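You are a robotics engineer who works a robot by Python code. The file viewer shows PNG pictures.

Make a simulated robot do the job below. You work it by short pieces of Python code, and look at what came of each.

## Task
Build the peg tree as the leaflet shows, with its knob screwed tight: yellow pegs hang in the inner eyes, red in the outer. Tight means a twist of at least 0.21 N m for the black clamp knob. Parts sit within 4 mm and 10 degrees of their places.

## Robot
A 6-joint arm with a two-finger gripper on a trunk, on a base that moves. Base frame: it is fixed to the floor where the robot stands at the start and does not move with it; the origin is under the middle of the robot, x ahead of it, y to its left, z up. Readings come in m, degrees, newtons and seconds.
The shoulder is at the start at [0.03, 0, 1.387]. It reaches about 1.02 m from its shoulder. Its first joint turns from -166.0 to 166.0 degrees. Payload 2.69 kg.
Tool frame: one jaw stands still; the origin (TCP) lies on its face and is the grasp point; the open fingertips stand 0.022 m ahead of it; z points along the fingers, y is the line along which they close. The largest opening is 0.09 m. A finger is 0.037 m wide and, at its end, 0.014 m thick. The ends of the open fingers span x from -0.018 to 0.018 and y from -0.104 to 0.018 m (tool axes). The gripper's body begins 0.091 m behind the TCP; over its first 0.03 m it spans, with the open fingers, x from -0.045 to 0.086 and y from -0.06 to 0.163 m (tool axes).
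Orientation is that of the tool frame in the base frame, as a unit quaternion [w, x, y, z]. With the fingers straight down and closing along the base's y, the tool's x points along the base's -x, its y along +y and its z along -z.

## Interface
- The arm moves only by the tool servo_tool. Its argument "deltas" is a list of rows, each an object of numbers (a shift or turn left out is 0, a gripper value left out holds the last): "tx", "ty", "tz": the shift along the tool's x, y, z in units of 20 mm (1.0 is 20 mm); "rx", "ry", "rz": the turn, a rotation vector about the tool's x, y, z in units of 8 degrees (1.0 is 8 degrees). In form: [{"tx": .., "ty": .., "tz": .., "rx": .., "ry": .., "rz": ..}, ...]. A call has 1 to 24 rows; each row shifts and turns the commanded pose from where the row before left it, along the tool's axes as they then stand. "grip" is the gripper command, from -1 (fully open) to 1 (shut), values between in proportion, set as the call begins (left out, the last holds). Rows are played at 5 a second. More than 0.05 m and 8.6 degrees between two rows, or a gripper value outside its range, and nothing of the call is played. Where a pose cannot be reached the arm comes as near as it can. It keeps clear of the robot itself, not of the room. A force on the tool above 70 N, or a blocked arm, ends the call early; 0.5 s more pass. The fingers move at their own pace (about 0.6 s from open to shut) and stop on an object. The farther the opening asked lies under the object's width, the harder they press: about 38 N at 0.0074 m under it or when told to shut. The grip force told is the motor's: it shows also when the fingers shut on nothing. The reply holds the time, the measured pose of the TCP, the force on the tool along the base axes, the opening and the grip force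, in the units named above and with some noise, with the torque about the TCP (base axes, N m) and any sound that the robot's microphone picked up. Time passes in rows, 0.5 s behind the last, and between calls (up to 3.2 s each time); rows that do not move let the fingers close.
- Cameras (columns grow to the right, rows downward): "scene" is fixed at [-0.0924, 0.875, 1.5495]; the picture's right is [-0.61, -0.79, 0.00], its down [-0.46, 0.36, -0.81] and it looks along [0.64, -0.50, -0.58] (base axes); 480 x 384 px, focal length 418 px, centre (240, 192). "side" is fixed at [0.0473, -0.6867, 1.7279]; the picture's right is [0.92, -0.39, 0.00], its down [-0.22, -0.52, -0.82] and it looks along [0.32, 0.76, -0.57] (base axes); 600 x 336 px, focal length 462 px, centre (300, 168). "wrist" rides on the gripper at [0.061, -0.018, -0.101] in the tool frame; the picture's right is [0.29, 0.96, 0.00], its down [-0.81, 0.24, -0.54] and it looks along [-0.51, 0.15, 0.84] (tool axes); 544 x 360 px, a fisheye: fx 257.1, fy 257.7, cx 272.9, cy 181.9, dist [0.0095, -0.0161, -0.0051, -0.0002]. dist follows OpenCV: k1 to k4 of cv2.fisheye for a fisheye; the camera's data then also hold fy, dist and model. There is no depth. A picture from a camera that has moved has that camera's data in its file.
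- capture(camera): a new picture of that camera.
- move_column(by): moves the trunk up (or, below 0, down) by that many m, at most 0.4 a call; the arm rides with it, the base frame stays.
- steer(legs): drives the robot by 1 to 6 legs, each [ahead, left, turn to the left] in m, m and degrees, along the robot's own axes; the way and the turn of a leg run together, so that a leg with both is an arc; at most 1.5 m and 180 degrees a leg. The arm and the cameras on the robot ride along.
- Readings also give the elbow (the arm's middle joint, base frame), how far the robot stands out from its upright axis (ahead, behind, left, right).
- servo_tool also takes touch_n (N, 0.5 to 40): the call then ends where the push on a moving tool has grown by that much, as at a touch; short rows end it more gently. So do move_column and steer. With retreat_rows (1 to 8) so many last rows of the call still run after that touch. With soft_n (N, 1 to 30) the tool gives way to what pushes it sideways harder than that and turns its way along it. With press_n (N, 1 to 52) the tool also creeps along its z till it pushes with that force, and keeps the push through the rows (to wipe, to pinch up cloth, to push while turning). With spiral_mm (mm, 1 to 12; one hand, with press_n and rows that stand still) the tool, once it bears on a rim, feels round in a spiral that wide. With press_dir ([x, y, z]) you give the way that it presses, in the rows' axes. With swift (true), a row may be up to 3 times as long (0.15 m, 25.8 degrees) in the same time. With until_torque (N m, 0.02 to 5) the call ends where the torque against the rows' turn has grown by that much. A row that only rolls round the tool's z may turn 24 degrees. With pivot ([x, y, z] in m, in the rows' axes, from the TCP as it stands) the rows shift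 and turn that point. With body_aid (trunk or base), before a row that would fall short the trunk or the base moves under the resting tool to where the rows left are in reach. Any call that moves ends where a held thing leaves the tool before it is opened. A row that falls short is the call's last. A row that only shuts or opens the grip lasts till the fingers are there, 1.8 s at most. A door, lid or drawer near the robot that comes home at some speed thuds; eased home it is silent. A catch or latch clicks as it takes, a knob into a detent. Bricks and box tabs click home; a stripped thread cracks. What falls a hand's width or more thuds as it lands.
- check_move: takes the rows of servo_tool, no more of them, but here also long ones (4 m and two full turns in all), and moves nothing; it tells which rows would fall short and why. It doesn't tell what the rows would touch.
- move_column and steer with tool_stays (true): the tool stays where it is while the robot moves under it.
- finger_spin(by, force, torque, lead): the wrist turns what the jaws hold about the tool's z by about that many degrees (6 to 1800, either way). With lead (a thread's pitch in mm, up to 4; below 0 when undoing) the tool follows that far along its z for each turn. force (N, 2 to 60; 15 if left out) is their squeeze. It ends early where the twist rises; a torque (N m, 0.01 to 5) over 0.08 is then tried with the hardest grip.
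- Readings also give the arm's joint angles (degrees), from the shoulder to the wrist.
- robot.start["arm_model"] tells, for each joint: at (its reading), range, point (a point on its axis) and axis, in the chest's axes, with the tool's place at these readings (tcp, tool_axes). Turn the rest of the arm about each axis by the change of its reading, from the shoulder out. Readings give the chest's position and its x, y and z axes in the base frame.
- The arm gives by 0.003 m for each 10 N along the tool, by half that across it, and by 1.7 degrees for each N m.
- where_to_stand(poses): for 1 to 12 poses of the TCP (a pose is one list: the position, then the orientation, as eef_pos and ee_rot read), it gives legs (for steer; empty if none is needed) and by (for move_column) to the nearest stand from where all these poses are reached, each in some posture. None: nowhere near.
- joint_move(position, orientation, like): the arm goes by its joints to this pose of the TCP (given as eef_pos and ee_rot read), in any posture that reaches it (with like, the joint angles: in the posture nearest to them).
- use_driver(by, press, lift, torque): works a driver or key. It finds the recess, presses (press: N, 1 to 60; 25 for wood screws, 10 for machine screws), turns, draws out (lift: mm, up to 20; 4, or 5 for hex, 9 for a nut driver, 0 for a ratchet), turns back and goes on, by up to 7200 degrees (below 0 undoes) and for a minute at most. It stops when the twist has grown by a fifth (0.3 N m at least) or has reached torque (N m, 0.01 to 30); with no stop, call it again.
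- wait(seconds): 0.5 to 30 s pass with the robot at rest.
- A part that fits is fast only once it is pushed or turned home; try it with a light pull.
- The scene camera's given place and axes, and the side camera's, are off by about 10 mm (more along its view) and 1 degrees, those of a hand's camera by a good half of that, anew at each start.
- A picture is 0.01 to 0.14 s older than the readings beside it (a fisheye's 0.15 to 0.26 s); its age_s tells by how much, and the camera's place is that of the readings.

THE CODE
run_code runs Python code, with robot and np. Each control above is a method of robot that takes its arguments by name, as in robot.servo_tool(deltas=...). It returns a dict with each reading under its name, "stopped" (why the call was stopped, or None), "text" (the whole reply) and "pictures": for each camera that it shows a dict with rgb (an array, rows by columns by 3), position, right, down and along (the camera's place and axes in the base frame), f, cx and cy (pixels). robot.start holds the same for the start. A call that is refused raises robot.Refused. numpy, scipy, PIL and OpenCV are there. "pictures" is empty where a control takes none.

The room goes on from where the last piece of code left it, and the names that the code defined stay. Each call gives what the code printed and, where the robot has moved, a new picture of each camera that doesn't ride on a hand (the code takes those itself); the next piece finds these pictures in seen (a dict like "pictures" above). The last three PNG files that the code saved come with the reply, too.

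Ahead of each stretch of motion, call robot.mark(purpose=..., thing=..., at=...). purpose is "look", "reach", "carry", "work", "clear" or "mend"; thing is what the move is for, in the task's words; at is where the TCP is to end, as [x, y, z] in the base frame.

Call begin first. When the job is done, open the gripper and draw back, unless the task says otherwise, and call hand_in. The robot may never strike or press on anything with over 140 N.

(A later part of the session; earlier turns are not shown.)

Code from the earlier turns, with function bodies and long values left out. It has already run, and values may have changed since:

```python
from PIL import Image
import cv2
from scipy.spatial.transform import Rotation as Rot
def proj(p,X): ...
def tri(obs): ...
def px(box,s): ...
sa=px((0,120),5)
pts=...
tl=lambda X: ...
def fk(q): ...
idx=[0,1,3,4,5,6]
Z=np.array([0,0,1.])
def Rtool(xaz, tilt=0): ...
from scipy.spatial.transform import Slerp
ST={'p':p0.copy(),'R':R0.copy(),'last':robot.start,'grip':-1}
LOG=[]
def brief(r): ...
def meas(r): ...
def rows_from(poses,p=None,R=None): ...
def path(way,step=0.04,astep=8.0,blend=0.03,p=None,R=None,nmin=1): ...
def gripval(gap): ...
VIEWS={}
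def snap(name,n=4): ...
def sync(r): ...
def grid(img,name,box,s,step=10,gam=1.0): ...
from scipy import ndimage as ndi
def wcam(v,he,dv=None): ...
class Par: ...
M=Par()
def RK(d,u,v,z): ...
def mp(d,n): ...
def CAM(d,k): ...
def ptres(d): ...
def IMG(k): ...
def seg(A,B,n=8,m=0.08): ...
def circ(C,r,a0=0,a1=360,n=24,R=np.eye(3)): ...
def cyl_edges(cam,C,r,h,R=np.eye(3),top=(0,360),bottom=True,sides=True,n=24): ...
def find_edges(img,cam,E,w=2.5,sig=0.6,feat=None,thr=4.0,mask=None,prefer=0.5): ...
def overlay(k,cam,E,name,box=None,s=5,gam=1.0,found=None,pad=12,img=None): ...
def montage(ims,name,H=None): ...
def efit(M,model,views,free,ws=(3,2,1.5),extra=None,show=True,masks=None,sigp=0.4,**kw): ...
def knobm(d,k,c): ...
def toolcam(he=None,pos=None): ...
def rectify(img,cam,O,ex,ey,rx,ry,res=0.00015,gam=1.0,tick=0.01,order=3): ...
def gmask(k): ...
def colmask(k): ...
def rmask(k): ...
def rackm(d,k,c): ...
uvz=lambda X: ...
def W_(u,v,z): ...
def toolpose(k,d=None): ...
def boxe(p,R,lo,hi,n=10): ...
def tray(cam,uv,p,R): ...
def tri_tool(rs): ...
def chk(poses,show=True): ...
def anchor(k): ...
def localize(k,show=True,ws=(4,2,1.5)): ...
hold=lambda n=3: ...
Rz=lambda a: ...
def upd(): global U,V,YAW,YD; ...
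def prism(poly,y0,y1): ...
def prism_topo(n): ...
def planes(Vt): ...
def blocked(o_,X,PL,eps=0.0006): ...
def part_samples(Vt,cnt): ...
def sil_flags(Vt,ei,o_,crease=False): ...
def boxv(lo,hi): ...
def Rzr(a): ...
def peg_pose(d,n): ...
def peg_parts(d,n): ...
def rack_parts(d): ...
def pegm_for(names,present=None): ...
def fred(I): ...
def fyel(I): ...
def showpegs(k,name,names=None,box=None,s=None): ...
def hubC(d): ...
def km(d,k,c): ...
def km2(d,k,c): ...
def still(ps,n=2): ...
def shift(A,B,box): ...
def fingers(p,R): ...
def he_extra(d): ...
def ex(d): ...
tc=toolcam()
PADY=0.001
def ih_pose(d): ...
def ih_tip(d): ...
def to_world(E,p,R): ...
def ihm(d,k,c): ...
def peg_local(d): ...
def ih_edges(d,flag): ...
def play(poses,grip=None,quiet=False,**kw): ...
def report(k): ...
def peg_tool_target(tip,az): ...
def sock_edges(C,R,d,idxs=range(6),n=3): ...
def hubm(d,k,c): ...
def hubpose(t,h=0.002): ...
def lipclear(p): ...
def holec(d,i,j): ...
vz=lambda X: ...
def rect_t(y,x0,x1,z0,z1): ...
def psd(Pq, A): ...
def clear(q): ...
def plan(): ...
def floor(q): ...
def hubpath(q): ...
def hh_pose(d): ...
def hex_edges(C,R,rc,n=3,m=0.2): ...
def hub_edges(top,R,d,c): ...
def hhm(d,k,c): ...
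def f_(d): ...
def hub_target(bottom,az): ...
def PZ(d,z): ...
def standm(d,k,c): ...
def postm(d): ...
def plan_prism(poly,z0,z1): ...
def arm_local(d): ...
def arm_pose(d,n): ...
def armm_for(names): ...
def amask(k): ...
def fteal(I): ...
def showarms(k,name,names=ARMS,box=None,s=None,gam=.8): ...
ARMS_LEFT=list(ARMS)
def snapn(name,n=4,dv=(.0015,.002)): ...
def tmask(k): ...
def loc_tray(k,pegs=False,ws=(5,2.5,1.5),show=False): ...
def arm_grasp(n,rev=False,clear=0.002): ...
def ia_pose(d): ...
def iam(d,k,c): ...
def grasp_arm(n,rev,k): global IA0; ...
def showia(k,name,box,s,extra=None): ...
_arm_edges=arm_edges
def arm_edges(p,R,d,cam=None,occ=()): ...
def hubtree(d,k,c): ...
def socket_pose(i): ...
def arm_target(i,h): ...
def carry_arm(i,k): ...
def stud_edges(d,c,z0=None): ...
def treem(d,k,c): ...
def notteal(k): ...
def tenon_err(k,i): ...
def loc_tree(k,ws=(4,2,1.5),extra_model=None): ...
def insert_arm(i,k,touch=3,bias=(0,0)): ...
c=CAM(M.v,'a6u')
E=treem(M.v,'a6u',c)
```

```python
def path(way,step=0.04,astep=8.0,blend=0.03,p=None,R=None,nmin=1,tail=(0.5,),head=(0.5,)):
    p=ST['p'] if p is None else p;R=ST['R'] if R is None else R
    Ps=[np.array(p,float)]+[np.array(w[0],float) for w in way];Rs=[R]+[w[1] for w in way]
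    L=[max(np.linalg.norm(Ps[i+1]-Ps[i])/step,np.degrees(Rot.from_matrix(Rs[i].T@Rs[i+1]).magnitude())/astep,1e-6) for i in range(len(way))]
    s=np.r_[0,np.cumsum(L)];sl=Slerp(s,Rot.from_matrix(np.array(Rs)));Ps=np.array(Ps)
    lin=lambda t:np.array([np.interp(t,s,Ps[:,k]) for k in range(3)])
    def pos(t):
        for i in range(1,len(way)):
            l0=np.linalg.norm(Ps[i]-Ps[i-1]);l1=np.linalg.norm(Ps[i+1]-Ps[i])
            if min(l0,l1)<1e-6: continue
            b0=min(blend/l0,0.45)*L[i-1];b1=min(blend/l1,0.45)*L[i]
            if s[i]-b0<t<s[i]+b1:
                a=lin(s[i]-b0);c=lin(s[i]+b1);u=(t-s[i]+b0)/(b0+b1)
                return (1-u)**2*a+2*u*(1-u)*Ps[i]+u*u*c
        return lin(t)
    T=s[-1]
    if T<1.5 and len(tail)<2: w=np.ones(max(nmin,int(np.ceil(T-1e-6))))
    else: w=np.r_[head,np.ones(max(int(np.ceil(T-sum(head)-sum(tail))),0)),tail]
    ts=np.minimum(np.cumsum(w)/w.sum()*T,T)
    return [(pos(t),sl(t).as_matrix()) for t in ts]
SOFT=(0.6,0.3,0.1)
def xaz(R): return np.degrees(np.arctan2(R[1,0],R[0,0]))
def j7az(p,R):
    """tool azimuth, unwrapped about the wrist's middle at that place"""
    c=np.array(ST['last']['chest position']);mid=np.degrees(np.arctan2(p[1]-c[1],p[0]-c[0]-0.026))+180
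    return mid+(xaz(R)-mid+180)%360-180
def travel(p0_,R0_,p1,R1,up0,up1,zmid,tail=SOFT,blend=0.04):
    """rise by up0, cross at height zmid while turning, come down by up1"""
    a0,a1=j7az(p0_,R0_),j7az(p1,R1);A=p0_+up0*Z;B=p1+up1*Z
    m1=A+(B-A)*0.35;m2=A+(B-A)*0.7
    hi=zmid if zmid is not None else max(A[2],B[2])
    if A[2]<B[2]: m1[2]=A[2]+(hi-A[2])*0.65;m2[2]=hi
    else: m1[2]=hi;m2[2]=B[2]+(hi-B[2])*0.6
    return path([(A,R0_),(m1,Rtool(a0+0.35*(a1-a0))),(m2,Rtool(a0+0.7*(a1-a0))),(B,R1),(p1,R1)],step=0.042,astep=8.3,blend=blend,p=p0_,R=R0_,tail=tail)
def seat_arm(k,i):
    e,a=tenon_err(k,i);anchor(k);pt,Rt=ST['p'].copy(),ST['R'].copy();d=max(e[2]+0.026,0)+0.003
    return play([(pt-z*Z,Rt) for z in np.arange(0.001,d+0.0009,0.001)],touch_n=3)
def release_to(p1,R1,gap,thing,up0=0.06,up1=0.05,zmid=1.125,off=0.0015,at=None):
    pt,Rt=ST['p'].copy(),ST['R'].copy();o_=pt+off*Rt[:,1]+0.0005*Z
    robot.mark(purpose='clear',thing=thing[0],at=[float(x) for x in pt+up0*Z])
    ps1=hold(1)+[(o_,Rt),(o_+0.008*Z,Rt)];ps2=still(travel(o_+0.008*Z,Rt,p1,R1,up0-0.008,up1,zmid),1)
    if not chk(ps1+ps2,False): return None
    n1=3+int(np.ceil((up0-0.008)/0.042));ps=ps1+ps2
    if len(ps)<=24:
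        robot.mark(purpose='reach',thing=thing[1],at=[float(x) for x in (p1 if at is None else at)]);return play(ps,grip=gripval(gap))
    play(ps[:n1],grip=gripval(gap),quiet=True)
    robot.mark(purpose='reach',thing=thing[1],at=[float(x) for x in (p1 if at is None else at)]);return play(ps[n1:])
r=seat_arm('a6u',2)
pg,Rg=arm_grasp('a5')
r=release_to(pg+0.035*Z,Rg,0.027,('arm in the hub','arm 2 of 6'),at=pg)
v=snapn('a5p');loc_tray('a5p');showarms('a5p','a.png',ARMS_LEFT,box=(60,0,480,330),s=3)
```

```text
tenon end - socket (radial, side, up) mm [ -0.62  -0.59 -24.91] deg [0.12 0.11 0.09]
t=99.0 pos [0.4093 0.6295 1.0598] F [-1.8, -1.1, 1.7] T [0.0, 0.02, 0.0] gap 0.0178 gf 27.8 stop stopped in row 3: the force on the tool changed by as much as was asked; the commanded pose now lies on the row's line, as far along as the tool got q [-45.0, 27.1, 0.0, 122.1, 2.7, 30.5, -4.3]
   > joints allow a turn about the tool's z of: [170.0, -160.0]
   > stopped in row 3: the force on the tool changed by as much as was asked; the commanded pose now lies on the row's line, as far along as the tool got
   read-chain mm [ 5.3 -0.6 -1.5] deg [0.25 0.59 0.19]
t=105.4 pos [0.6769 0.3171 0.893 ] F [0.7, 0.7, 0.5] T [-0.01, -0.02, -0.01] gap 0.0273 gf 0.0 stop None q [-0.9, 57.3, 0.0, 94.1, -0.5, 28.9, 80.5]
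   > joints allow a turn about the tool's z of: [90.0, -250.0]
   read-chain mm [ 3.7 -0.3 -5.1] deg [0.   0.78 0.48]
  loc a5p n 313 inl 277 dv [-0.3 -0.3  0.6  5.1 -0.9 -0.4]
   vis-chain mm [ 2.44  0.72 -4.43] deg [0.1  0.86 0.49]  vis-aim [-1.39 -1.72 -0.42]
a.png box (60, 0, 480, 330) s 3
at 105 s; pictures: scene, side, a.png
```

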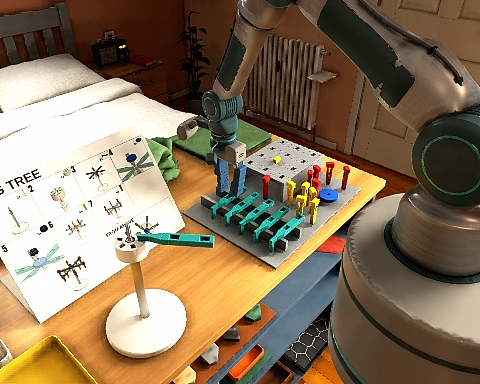

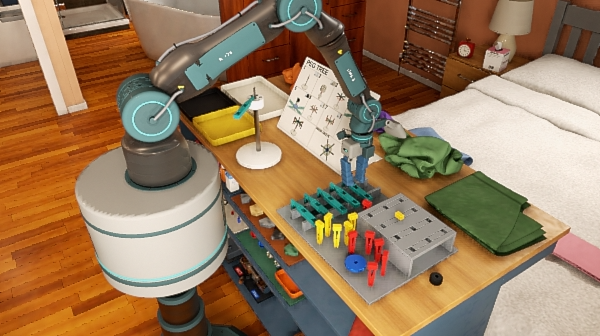

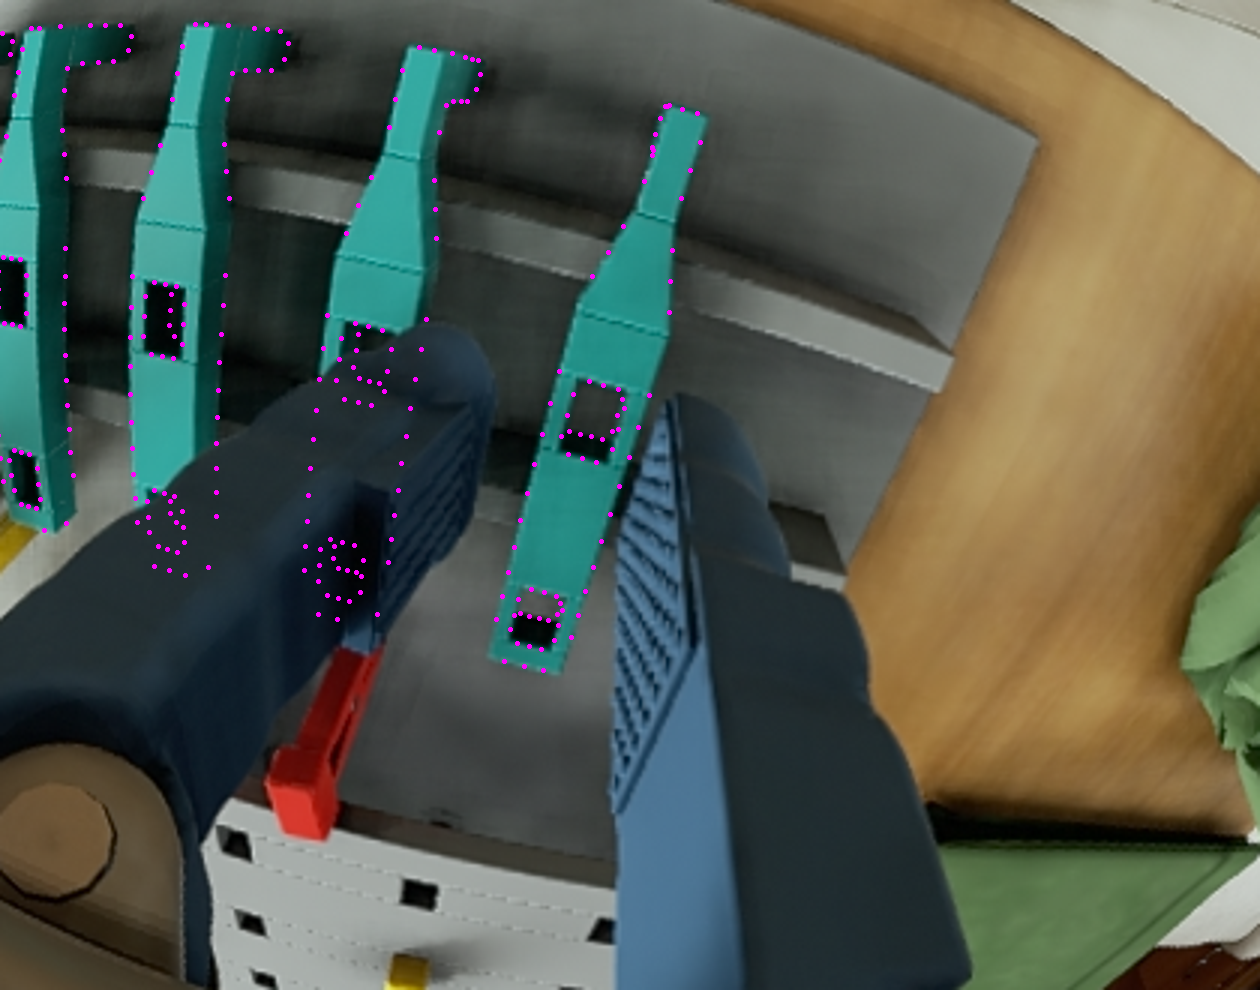

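```python
MOV=np.array([(-0.0625,-0.088),(-0.081,-0.004),(-0.081,0.018),(-0.076,0.023),(-0.066,0.015),(-0.057,-0.007),(-0.050,-0.034),(-0.040,-0.080)]);PIV=np.array([-0.044,-0.0865])
def mov_outline(gap):
    a=np.arcsin((gap-0.0425)/0.101)-np.arcsin((0.0603-0.0425)/0.101);c,s=np.cos(a),np.sin(a)
    return (MOV-PIV)@np.array([[c,s],[-s,c]])+PIV
_gm={}
def gmask(k):
    I=IMG(k)
    if k in('S','D'): return np.ones(I.shape[:2],bool)
    g=round(VIEWS[k]['gap'],3)
    if g not in _gm:
        m=np.zeros((360,544),np.uint8);o_=mov_outline(g)
        def fill(poly,x0,x1):
            Pp=np.vstack([np.linspace(poly[i],poly[(i+1)%len(poly)],6) for i in range(len(poly))]);X=np.vstack([np.c_[np.full(len(Pp),x),Pp] for x in np.linspace(x0,x1,4)])
            cv2.fillConvexPoly(m,cv2.convexHull(np.round(proj(tc,X)).astype(np.int32)),1)
        fill(o_,-0.016,0.0175);fill(np.array([(0.0015,-0.035),(0.0015,0.022),(0.011,0.022),(0.016,0.008),(0.016,-0.035)]),-0.016,0.017);fill(np.array([(0.0015,-0.09),(0.0015,-0.032),(0.0225,-0.032),(0.0225,-0.09)]),-0.016,0.017)
        m=ndi.binary_dilation(m>0,iterations=3);yy,xx=np.mgrid[:360,:544]
        m|=(yy>245)&(xx<140);m|=yy>280+(xx-10)*0.27;m|=np.hypot(xx-273,yy-182)>268
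        _gm[g]=~m
    return _gm[g]
montage([Image.fromarray((IMG(k)*(0.55+0.45*gmask(k))[...,None]*1.3).clip(0,255).astype(np.uint8)) for k in ('a5p','a6t','p5')],'c.png')
loc_tray('a5p')
def grasp_arm(n,rev,k):
    global IA0
    anchor(k);pg,Rg=arm_grasp(n,rev,0.0015);p_=ST['p'].copy()
    ps=path([(np.r_[pg[:2],p_[2]-0.012],Rg),(pg,Rg)],step=0.011,blend=0.004)
    r=play(ps,touch_n=6,quiet=True)
    if r['stopped']: brief(r);return False
    r=play(hold(2),grip=gripval(0.011))
    ARMS_LEFT.remove(n);v=snapn(n+'g');loc_tray(n+'g',pegs=len(ARMS_LEFT)<2)
    pt,Rt=toolpose(n+'g');p,R=arm_pose(M.v,n);IA0=np.diag([1.,-1,-1]) if rev else np.diag([-1.,1,-1])
    pin=Rt.T@(p-pt);print('  before closing',pin,np.degrees(Rot.from_matrix(IA0.T@Rt.T@R).as_rotvec()))
    M.add('ia',[pin[0],PADY-0.0094,pin[2],0.02 if rev else -0.02,0,0],[.001,.001,.0005,.015,.006,.02])
    F=efit(M,iam,[n+'g'],['ia'],ws=(3,2,1.5),masks=gmask,thr=5,show=False);print('  in hand',M.v['ia'][:3],np.degrees(M.v['ia'][3:]),M.sd['ia'][3:]*57.3)
    return r['finger_gap']>0.015
def carry_arm(i,k,h=0.007):
    anchor(k);p1,R1=arm_target(i,h)
    robot.mark(purpose='carry',thing='arm into the hub',at=[float(x) for x in arm_target(i,-0.026)[0]])
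    ps=still(travel(ST['p'].copy(),ST['R'].copy(),p1,R1,0.065,0.055,1.145),1)
    if not chk(ps,False): return None
    return play(ps)
def look_arm(k,i,prev):
    v=snapn(k,6,(.002,.0015));loc_tree(k,ws=(6,3,1.5));F=efit(M,iam,prev+[k],['ia'],ws=(2,1.5),masks=gmask,thr=5,show=False);print('  in hand',M.v['ia'][:3],np.degrees(M.v['ia'][3:]));e=tenon_err(k,i)
    c=CAM(M.v,k);E=treem(M.v,k,c);return showia(k,None,(215,0,375,170),4.5,E[E[:,6]>0,:6]),e
if grasp_arm('a5',False,'a5p'):
    r=carry_arm(3,'a5g');im,e=look_arm('a5t',3,['a5g']);im.save('a.png');grid(IMG('a5t'),'b.png',(0,0,544,360),2)
```

```text
loc a5p n 294 inl 260 dv [-0.3 -0.2  0.6  5.  -0.9 -0.5]
   vis-chain mm [ 2.44  0.73 -4.44] deg [0.09 0.86 0.48]  vis-aim [-1.39 -1.7  -0.42]
t=108.7 pos [0.679  0.3213 0.859 ] F [0.2, 1.1, -0.6] T [-0.01, 0.01, 0.01] gap 0.0181 gf 38.0 stop None q [-1.2, 61.4, 0.0, 92.1, -0.4, 26.3, 81.2]
   > mean force: [-0.03, 0.2, -0.15]
   > joints allow a turn about the tool's z of: [90.0, -250.0]
   read-chain mm [ 4.3  2.4 -4.5] deg [-0.23  0.83  0.27]
  loc a5g n 154 inl 140 dv [ 0.3  0.4 -0.3  1.9  1.8  1.8]
   vis-chain mm [ 3.06  3.35 -4.99] deg [-0.04  0.94  0.25]  vis-aim [ 1.16  2.55 -0.54]
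  before closing [ 0.0557 -0.0118  0.0054] [0.1067 0.1124 0.2313]
  in hand [ 0.0545 -0.0082  0.0058] [-2.1779 -0.2504 -0.34  ] [0.2402 0.1374 0.0568]
t=112.8 pos [0.4963 0.6115 1.0896] F [-0.2, -0.1, 0.0] T [0.03, 0.02, -0.01] gap 0.0181 gf 37.9 stop None q [-37.6, 27.9, 0.0, 113.6, -1.7, 36.1, 111.8]
   > joints allow a turn about the tool's z of: [60.0, -280.0]
   read-chain mm [ 5.1  0.3 -4.5] deg [-0.23  0.6   0.18]
  loc a5t n 91 inl 79 dv [-1.9  2.4  0.5  0.4 -0.3 -0.8]
   vis-chain mm [ 2.14  3.55 -4.08] deg [-0.37  0.6   0.36]  vis-aim [-3.47  0.85 -1.91]
  in hand [ 0.0547 -0.0081  0.0056] [-2.348  -0.2068 -0.3827]
  tenon end - socket (radial, side, up) mm [-1.67 -3.07  4.86] deg [ 0.07 -0.38  0.08]
at 113 s; pictures: scene, side, c.png, a.png, b.png
```

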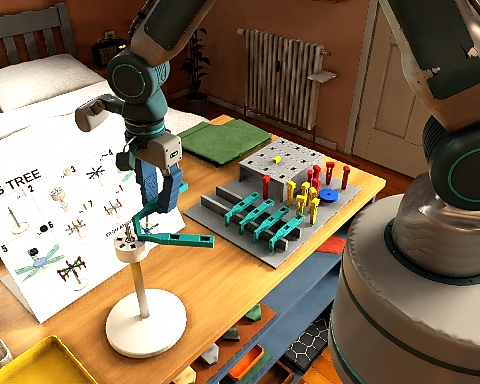

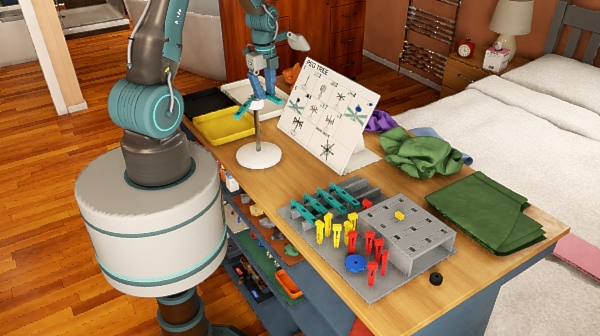

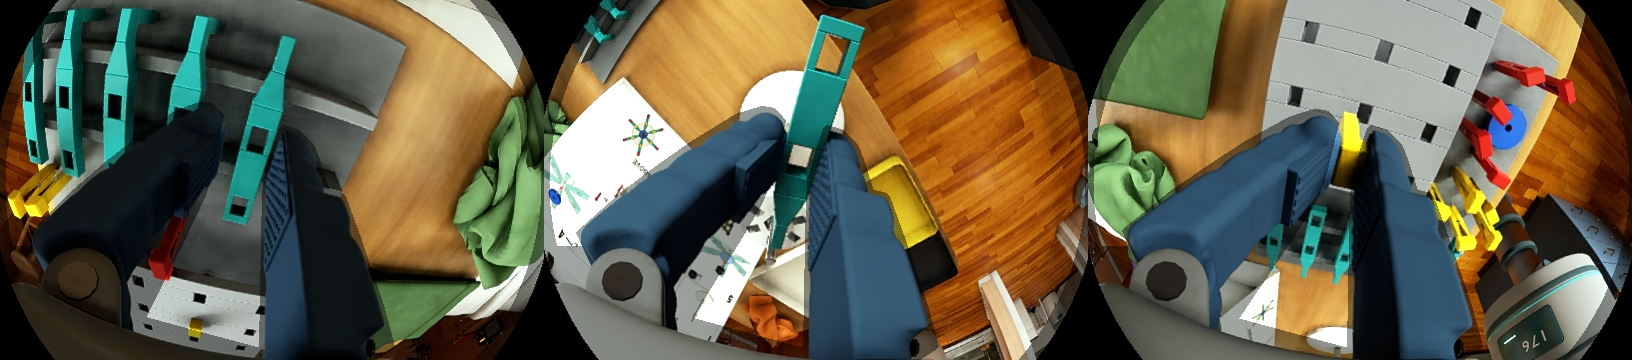

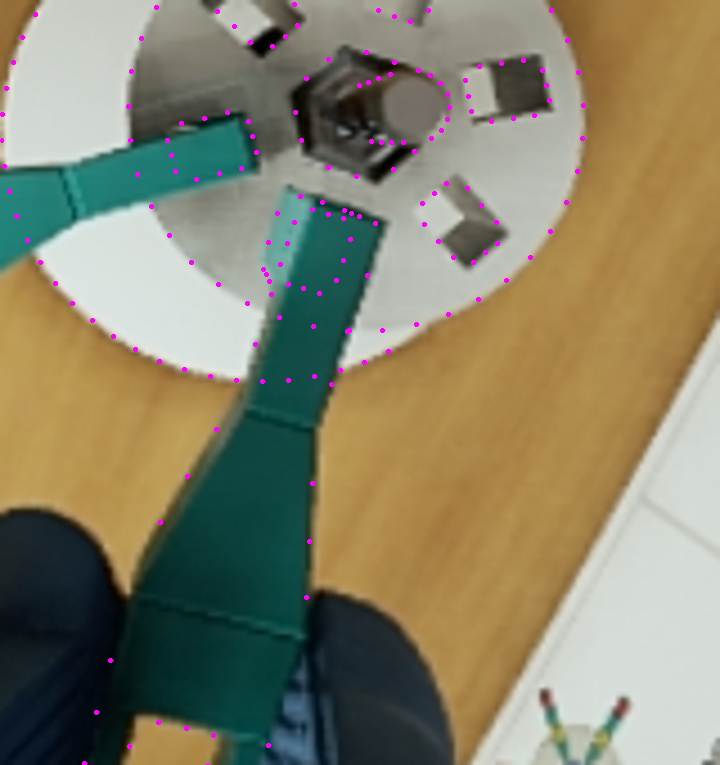

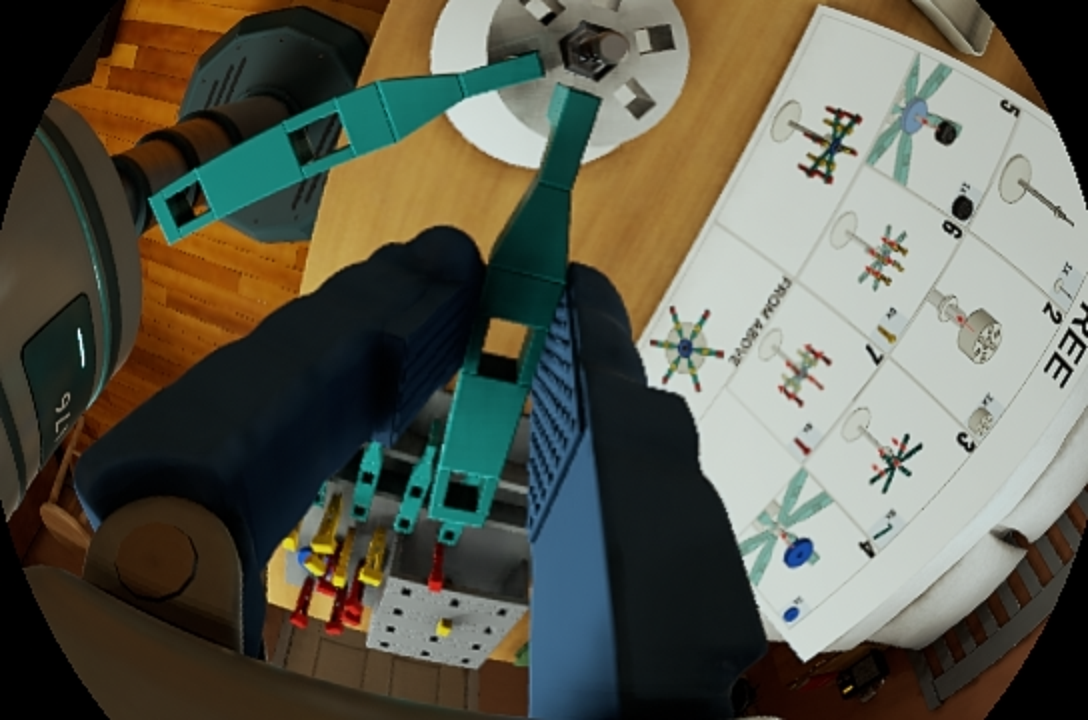

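```python
def nudge_arm(i,k,h=0.0025):
    e,a=tenon_err(k,i);anchor(k);p1,R1=arm_target(i,h)
    if np.abs(a).max()<0.6:
        s,Rs=socket_pose(i);R1=ST['R'].copy();p1=ST['p']-Rs@[e[0],e[1],e[2]-h]
    return play(path([(p1,R1)],step=0.002,astep=1,nmin=2)+[(p1,R1)],touch_n=3,quiet=True)
r=nudge_arm(3,'a5t');im,e=look_arm('a5t2',3,['a5g','a5t']);im.save('a.png')
c=CAM(M.v,'a5t');cS=CAM(M.v,'S');cD=CAM(M.v,'D')
br=tri([(cS,pts['leaf_br'][0][1]),(cD,pts['leaf_br'][1][1])])[0];bl=tri([(cS,pts['leaf_bl'][0][1]),(cD,pts['leaf_bl'][1][1])])[0];tr_=tri([(cS,sa(722,75)),(c,px((0,0),2)(808,661))])[0];print(br,bl,tr_)
ex_=(br-bl)/np.linalg.norm(br-bl);ey_=tr_-br;ey_-=ex_*(ey_@ex_);ey_/=np.linalg.norm(ey_)
rectify(IMG('a5t'),c,bl,ex_,ey_,(0,0.43),(0,0.32),res=0.0003,tick=None,gam=1.2).save('b.png')
```

```text
tenon end - socket (radial, side, up) mm [-1.67 -3.07  4.86] deg [ 0.07 -0.38  0.08]
  loc a5t2 n 89 inl 79 dv [-2.4  1.5  0.8 -0.9 -0.3 -0.5]
   vis-chain mm [ 3.24  1.34 -3.96] deg [-0.41  0.68  0.14]  vis-aim [ 1.12 -2.21  0.15]
  in hand [ 0.0552 -0.0082  0.0048] [-2.2787 -0.0739 -0.4051]
  tenon end - socket (radial, side, up) mm [1.79 0.57 3.47] deg [ 0.04 -0.26 -0.17]
[0.6873 0.4471 0.8063] [0.6073 0.8592 0.8057] [0.6901 0.5378 1.1122]
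at 114 s; pictures: scene, side, a.png, b.png
```

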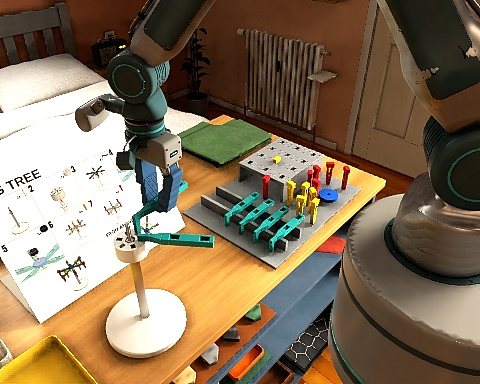

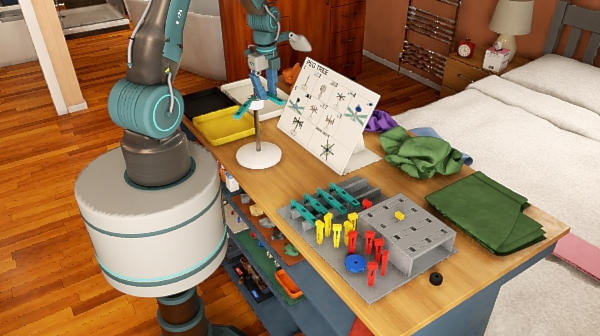

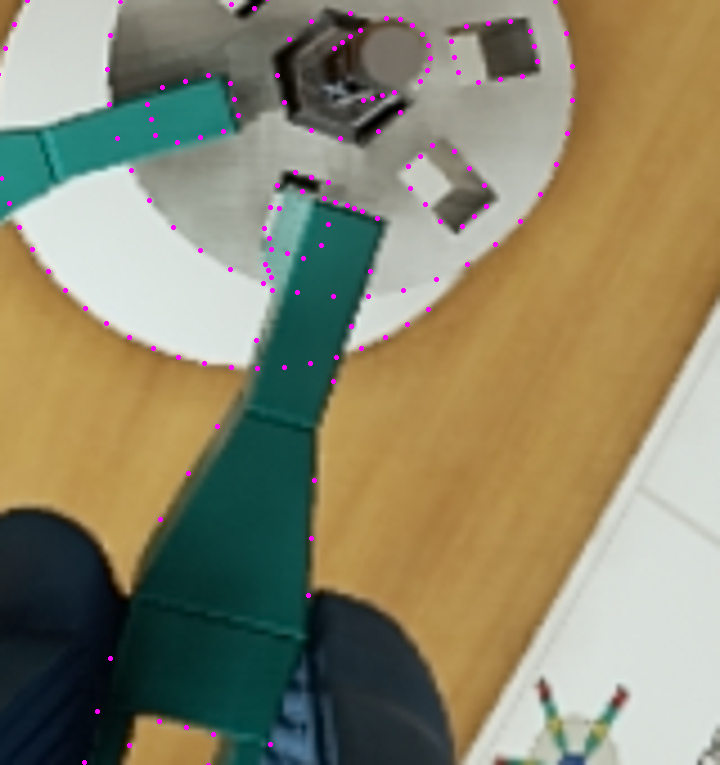

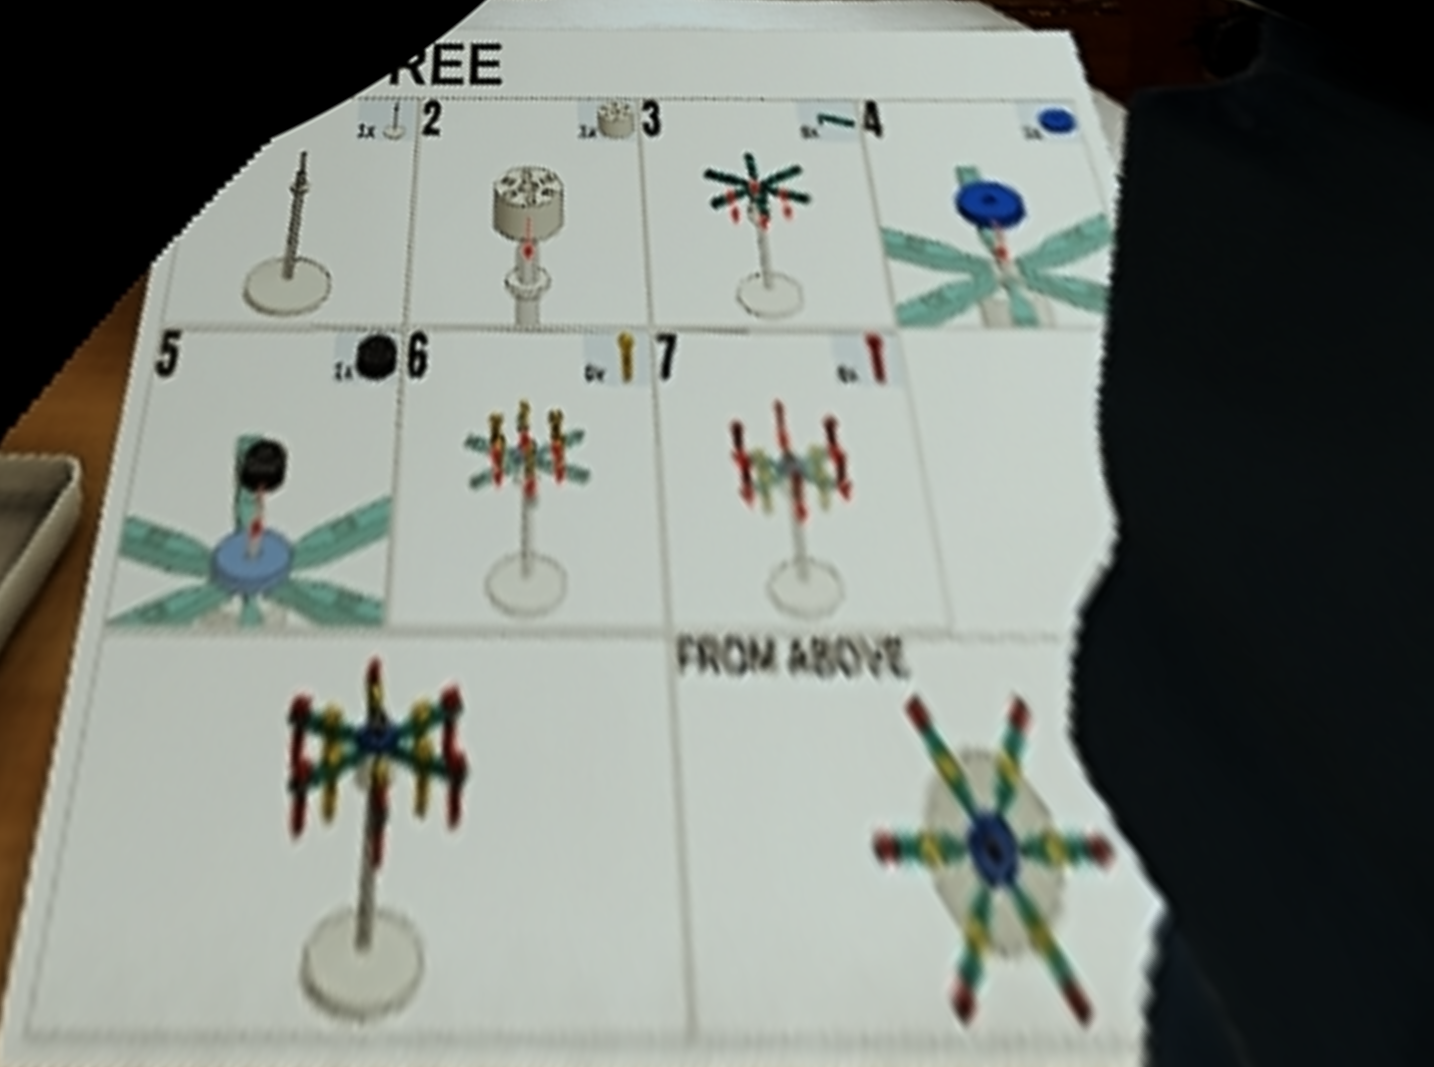

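```python
import re
def getq(t): return np.array(eval(re.search(r'joint angles: (\[.*\])',t).group(1)))
def jac(q):
    p,R,_=fk(q);J=np.zeros((6,6))
    for n,i in enumerate(idx):
        dq=np.zeros(7);dq[i]=0.01;p2,R2,_=fk(q+dq);J[:,n]=np.r_[(p2-p)*1000,np.degrees(Rot.from_matrix(R2@R.T).as_rotvec())]/0.01
    return J
def dpose(A,B): return np.r_[(B[0]-A[0])*1000,np.degrees(Rot.from_matrix(B[1]@A[1].T).as_rotvec())]
Q={'p2b':[8.4,55.3,0,92.6,.5,31.9,-3.5],'p5':[18.3,52.1,0,86.2,-.5,41.2,-118.4],'a6p':[-1.4,60,0,86.9,.8,33.1,-99.8],'a6t':[-45.1,23.6,0,122,2.4,34,-3.7],'a5p':[-.9,57.3,0,94.1,-.5,28.9,80.5],'a5t':[-37.6,27.9,0,113.6,-1.7,36.1,111.8],'h3':[-6.4,74.9,0,87.3,-77,55.8,-21.9],'h2':[-9.1,72.6,0,88.7,-74.9,56.5,-21.9]}
for a_,b_ in [('p2b','p3'),('p5','p6'),('a6p','a6g'),('a6t','a6u'),('a5p','a5g'),('a5t','a5t2'),('h3','h4')]:
    J=jac(np.array(Q[a_],float));A=toolpose(a_);cmd=dpose(A,VIEWS[b_]['cmd']);act=dpose(A,toolpose(b_))
    if a_ in('p2b','a6t'): print('(frame shifted since)',end=' ')
    print(a_,'cmd',np.round(np.linalg.solve(J,cmd),2),'extra',np.round(np.linalg.solve(J,act-cmd),2))
print(getq(LOG[-2]),getq(LOG[-1]),LOG[-1])
```

```text
(frame shifted since) p2b cmd [-0.2   2.82 -0.77 -0.31 -2.04  0.24] extra [-0.33  0.14 -0.01 -0.69 -0.29  0.65]
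p5 cmd [ 1.03  1.77 -1.84  1.06  2.94 -1.95] extra [ 0.01  0.37 -0.62  0.08  0.41 -0.32]
a6p cmd [-0.01  3.49 -0.77 -1.03 -2.75  0.78] extra [ 0.05 -0.08  0.24 -0.09 -0.01  0.14]
(frame shifted since) a6t cmd [ 0.09  3.55  0.56  0.26 -4.11 -0.4 ] extra [-0.07 -0.34 -0.16 -0.11  0.52  0.22]
a5p cmd [-0.12  3.92 -1.3   0.18 -3.16  0.25] extra [-0.31  0.19 -0.36 -0.26  0.26  0.76]
a5t cmd [ 0.31  0.47 -0.36  0.02 -0.12 -0.32] extra [ 0.29 -0.02  0.01  0.04  0.1  -0.1 ]
h3 cmd [ 0.05  0.12 -0.43  0.16  0.05 -0.37] extra [ 0.01 -0.07  0.19 -0.12  0.06  0.13]
[-37.6  27.9   0.  113.6  -1.7  36.1 111.8] [-37.2  28.3   0.  113.1  -1.7  36.1 111.3] time_s: 114.0
eef_pos: [0.5005, 0.6111, 1.0867]
ee_rot: [0.013, 0.592, 0.805, 0.017]
contact_force: [1.0, -0.3, -0.7]
wrist_torque: [0.02, -0.01, 0.01]
finger_gap: 0.0181
grip_force: 38.3
joint angles: [-37.2, 28.3, 0.0, 113.1, -1.7, 36.1, 111.3]
elbow: [0.2776, 0.4471, 1.5988]
joints allow a turn about the tool's z of: [60.0, -280.0]
trunk travel left (down, up): [-0.326, 0.214]
robot x, y, heading: [0.068, 0.3077, 0.3]
stands out: [0.603, 0.27, 0.382, 0.27]
chest position: [0.0696, 0.3087, 1.2557]
chest axes: [[1.0, 0.0044, -0.0025], [-0.0044, 1.0, -0.0016], [0.0025, 0.0016, 1.0]]
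at 114 s; pictures: none, as the robot has not moved
```

```python
def jdiff(a_,b_):
    J=jac(np.array(ST['last']['joint angles'],float));A=toolpose(a_);cmd=dpose(A,VIEWS[b_]['cmd']);act=dpose(A,toolpose(b_))
    print('  joints cmd',np.round(np.linalg.solve(J,cmd),2),'extra',np.round(np.linalg.solve(J,act-cmd),2))
r=nudge_arm(3,'a5t2',0.002);im,e=look_arm('a5t3',3,['a5g','a5t']);im.save('a.png');jdiff('a5t2','a5t3');brief(r)
```

```text
tenon end - socket (radial, side, up) mm [1.79 0.57 3.47] deg [ 0.04 -0.26 -0.17]
  loc a5t3 n 89 inl 79 dv [-0.9  1.1 -0.7 -0.4 -0.4 -1. ]
   vis-chain mm [ 4.45  0.59 -4.14] deg [-0.44  0.67  0.15]  vis-aim [ 1.23 -0.74 -0.18]
  in hand [ 0.0552 -0.0082  0.0048] [-2.3131 -0.0837 -0.4087]
  tenon end - socket (radial, side, up) mm [1.11 0.94 1.76] deg [ 0.01 -0.3  -0.17]
  joints cmd [-0.22  0.16  0.02 -0.02 -0.18  0.24] extra [ 0.14  0.08 -0.1  -0.05  0.03 -0.11]
t=114.8 pos [0.4995 0.6123 1.0865] F [-0.7, 0.3, -0.2] T [-0.04, 0.04, 0.02] gap 0.0181 gf 37.7 stop None q [-37.4, 28.5, 0.0, 113.1, -1.7, 36.0, 111.6]
   > joints allow a turn about the tool's z of: [60.0, -280.0]
at 115 s; pictures: scene, side, a.png
```

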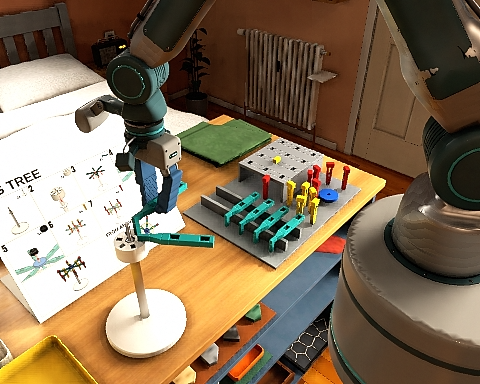

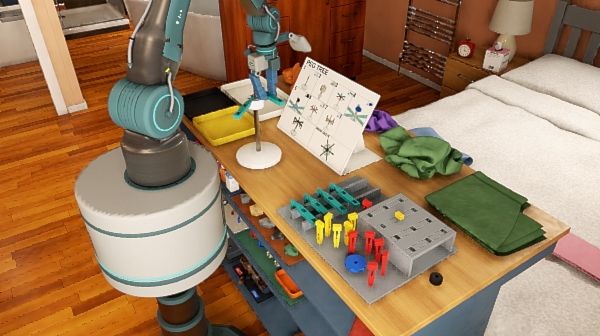

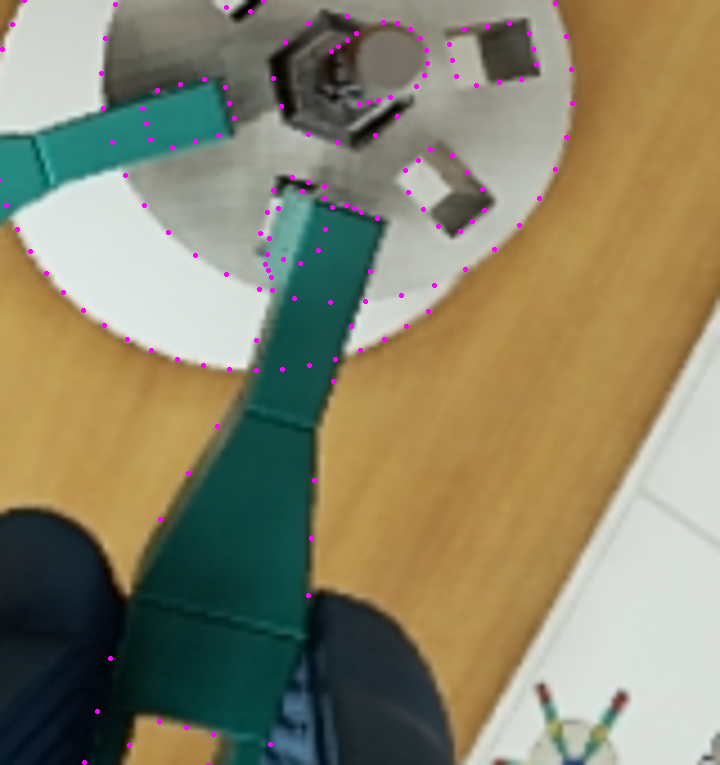

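```python
robot.mark(purpose='carry',thing='arm into the hub',at=[float(x) for x in arm_target(3,-0.026)[0]])
r=insert_arm(3,'a5t3')
im,e=look_arm('a5u',3,[])
im.save('/tmp/a.png')
```

```text
tenon end - socket (radial, side, up) mm [1.11 0.94 1.76] deg [ 0.01 -0.3  -0.17]
t=116.1 pos [0.4981 0.6139 1.0868] F [-0.4, 0.0, 1.3] T [0.12, 0.02, -0.02] gap 0.0181 gf 37.8 stop stopped in row 4: the force on the tool changed by as much as was asked; the commanded pose now lies on the row's line, as far along as the tool got q [-37.5, 28.5, 0.0, 113.2, -1.5, 35.9, 111.6]
   > joints allow a turn about the tool's z of: [60.0, -280.0]
   > stopped in row 4: the force on the tool changed by as much as was asked; the commanded pose now lies on the row's line, as far along as the tool got
   read-chain mm [ 5.9  0.3 -3.8] deg [-0.23  0.6   0.18]
  loc a5u n 92 inl 80 dv [-1.8 -0.5 -0.8 -0.2 -0.6 -1.1]
   vis-chain mm [ 4.07  1.2  -4.22] deg [-0.35  0.65  0.23]  vis-aim [-0.38  0.61 -0.08]
  in hand [ 0.0553 -0.008   0.005 ] [-2.1915 -0.2154 -0.5165]
  tenon end - socket (radial, side, up) mm [-1.68  0.2   1.94] deg [ 0.27 -0.28 -0.29]
at 116 s; pictures: scene, side, a.png
```

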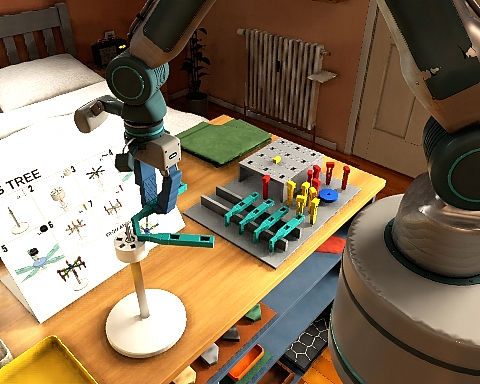

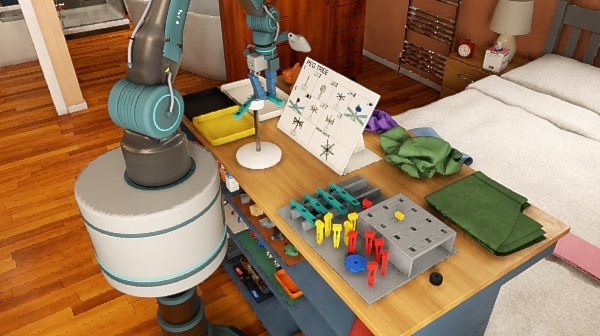

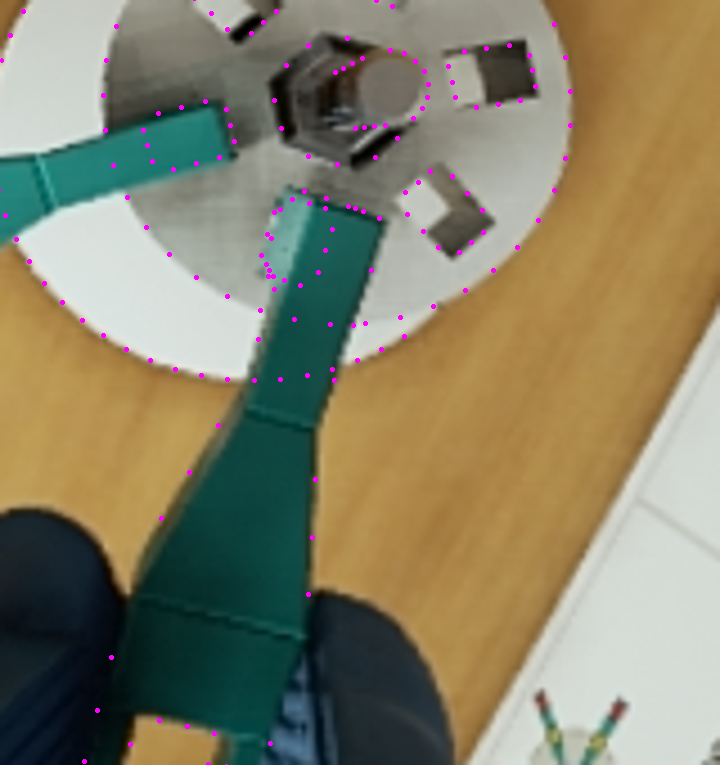

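```python
r=robot.wait(seconds=0.5);ST['last']=r;brief(r)
im,e=look_arm('a5v',3,[])
for k in [k for k in VIEWS if k.startswith(('a5','a6'))]:
    v=VIEWS[k];pt,Rt=toolpose(k);print(k,'dv',np.round(M.v['dv_'+k]*1000,1),'vis',np.round(pt*1000,1),'read',np.round(v['tool'][0]*1000,1),'cmd',np.round(v['cmd'][0]*1000,1))
print(M.v['ten'],M.v['sock'],M.v['aw'],M.v['ax'])
grid(IMG('a5v'),'/tmp/a.png',(250,20,330,90),12,gam=0.8)
for l in LOG[-12:]: print([x for x in l.split('\n') if x.startswith(('time','eef_pos','contact','wrist','joint ang'))])
```

```text
t=116.6 pos [0.4981 0.6138 1.0868] F [0.7, 0.4, 1.4] T [0.05, 0.02, -0.02] gap 0.0181 gf 37.9 stop None q [-37.5, 28.5, 0.0, 113.2, -1.5, 35.9, 111.6]
   > mean force: [0.27, -0.11, 0.74]
  loc a5v n 93 inl 80 dv [-1.9 -0.5 -0.8 -0.2 -1.  -1.2]
   vis-chain mm [ 4.01  1.16 -4.22] deg [-0.35  0.63  0.22]  vis-aim [-0.44  0.57 -0.08]
  in hand [ 0.0552 -0.008   0.0052] [-2.2567 -0.2728 -0.5221]
  tenon end - socket (radial, side, up) mm [-1.52  0.15  1.74] deg [ 0.22 -0.34 -0.3 ]
a6p dv [-0.   0.4  0.5  2.4 -2.7  0. ] vis [709.  327.8 892.9] read [708.9 328.5 891.2] cmd [705.7 325.3 894.1]
a6g dv [ 0.2 -0.4 -1.   2.1 -2.2  0.2] vis [704.  324.5 858.9] read [704.4 323.6 858.2] cmd [705.7 325.3 859.1]
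a6t dv [-1.   1.2 -0.  -0.1 -1.4  0.4] vis [ 405.9  630.1 1086.6] read [ 405.9  628.4 1086.6] cmd [ 407.8  630.6 1089.8]
a6u dv [-1.8  0.1  1.4  0.8 -0.8  0.7] vis [ 407.5  631.1 1060. ] read [ 409.2  629.6 1059.9] cmd [ 407.6  630.7 1056.7]
a5p dv [-0.3 -0.2  0.6  5.  -0.9 -0.5] vis [675.7 318.1 893.6] read [676.9 317.1 893. ] cmd [677.1 319.8 894.1]
a5g dv [ 0.3  0.4 -0.3  1.9  1.8  1.8] vis [677.7 322.3 858.5] read [679.  321.3 859. ] cmd [676.6 319.7 859.1]
a5t dv [-1.9  2.4  0.5  0.4 -0.3 -0.8] vis [ 493.4  614.7 1090. ] read [ 496.3  611.5 1089.6] cmd [ 496.9  613.9 1091.9]
a5t2 dv [-2.4  1.5  0.8 -0.9 -0.3 -0.5] vis [ 497.9  611.8 1087.8] read [ 500.5  611.1 1086.7] cmd [ 496.8  614.  1087.6]
a5t3 dv [-0.9  1.1 -0.7 -0.4 -0.4 -1. ] vis [ 498.1  612.6 1086.1] read [ 499.5  612.3 1086.5] cmd [ 496.9  613.4 1086.3]
a5u dv [-1.8 -0.5 -0.8 -0.2 -0.6 -1.1] vis [ 496.3  614.8 1086.3] read [ 498.1  613.9 1086.8] cmd [ 496.7  614.2 1086.4]
a5v dv [-1.9 -0.5 -0.8 -0.2 -1.  -1.2] vis [ 496.2  614.8 1086.3] read [ 498.1  613.8 1086.8] cmd [ 496.7  614.2 1086.4]
[0.01  0.038] [0.0195 0.0106 0.0077] [0.019  0.0072 0.012 ] [0.0165 0.0391 0.1308]
['time_s: 90.1', 'eef_pos: [0.7044, 0.3236, 0.8582]', 'contact_force: [-0.1, -1.5, 1.6]', 'wrist_torque: [0.03, 0.02, 0.03]', 'joint angles: [-1.4, 63.4, 0.0, 86.2, -0.6, 30.4, -98.7]']
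['time_s: 94.6', 'eef_pos: [0.4059, 0.6284, 1.0866]', 'contact_force: [-0.1, 0.2, 0.5]', 'wrist_torque: [0.05, -0.02, 0.0]', 'joint angles: [-45.1, 23.6, 0.0, 122.0, 2.4, 34.0, -3.7]']
['time_s: 98.0', 'eef_pos: [0.4092, 0.6296, 1.0599]', 'contact_force: [-0.7, 0.2, 0.8]', 'wrist_torque: [-0.01, 0.08, 0.03]', 'joint angles: [-45.0, 27.1, 0.0, 122.2, 2.6, 30.5, -4.1]']
['time_s: 99.0', 'eef_pos: [0.4093, 0.6295, 1.0598]', 'contact_force: [-1.8, -1.1, 1.7]', 'wrist_torque: [0.0, 0.02, 0.0]', 'joint angles: [-45.0, 27.1, 0.0, 122.1, 2.7, 30.5, -4.3]']
['time_s: 100.8', 'eef_pos: [0.4105, 0.6252, 1.1108]', 'contact_force: [-0.1, -0.9, -0.1]', 'wrist_torque: [0.05, 0.0, 0.0]', 'joint angles: [-44.4, 21.0, 0.0, 121.1, 2.3, 37.6, -2.8]']
['time_s: 105.4', 'eef_pos: [0.6769, 0.3171, 0.893]', 'contact_force: [0.7, 0.7, 0.5]', 'wrist_torque: [-0.01, -0.02, -0.01]', 'joint angles: [-0.9, 57.3, 0.0, 94.1, -0.5, 28.9, 80.5]']
['time_s: 107.2', 'eef_pos: [0.6786, 0.3213, 0.8589]', 'contact_force: [-0.7, -0.2, -0.4]', 'wrist_torque: [0.01, 0.02, 0.03]', 'joint angles: [-1.2, 61.4, 0.0, 92.2, -0.3, 26.0, 81.2]']
['time_s: 108.7', 'eef_pos: [0.679, 0.3213, 0.859]', 'contact_force: [0.2, 1.1, -0.6]', 'wrist_torque: [-0.01, 0.01, 0.01]', 'joint angles: [-1.2, 61.4, 0.0, 92.1, -0.4, 26.3, 81.2]']
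['time_s: 112.8', 'eef_pos: [0.4963, 0.6115, 1.0896]', 'contact_force: [-0.2, -0.1, 0.0]', 'wrist_torque: [0.03, 0.02, -0.01]', 'joint angles: [-37.6, 27.9, 0.0, 113.6, -1.7, 36.1, 111.8]']
['time_s: 114.0', 'eef_pos: [0.5005, 0.6111, 1.0867]', 'contact_force: [1.0, -0.3, -0.7]', 'wrist_torque: [0.02, -0.01, 0.01]', 'joint angles: [-37.2, 28.3, 0.0, 113.1, -1.7, 36.1, 111.3]']
['time_s: 114.8', 'eef_pos: [0.4995, 0.6123, 1.0865]', 'contact_force: [-0.7, 0.3, -0.2]', 'wrist_torque: [-0.04, 0.04, 0.02]', 'joint angles: [-37.4, 28.5, 0.0, 113.1, -1.7, 36.0, 111.6]']
['time_s: 116.1', 'eef_pos: [0.4981, 0.6139, 1.0868]', 'contact_force: [-0.4, 0.0, 1.3]', 'wrist_torque: [0.12, 0.02, -0.02]', 'joint angles: [-37.5, 28.5, 0.0, 113.2, -1.5, 35.9, 111.6]']
at 117 s; pictures: scene, side, a.png
```

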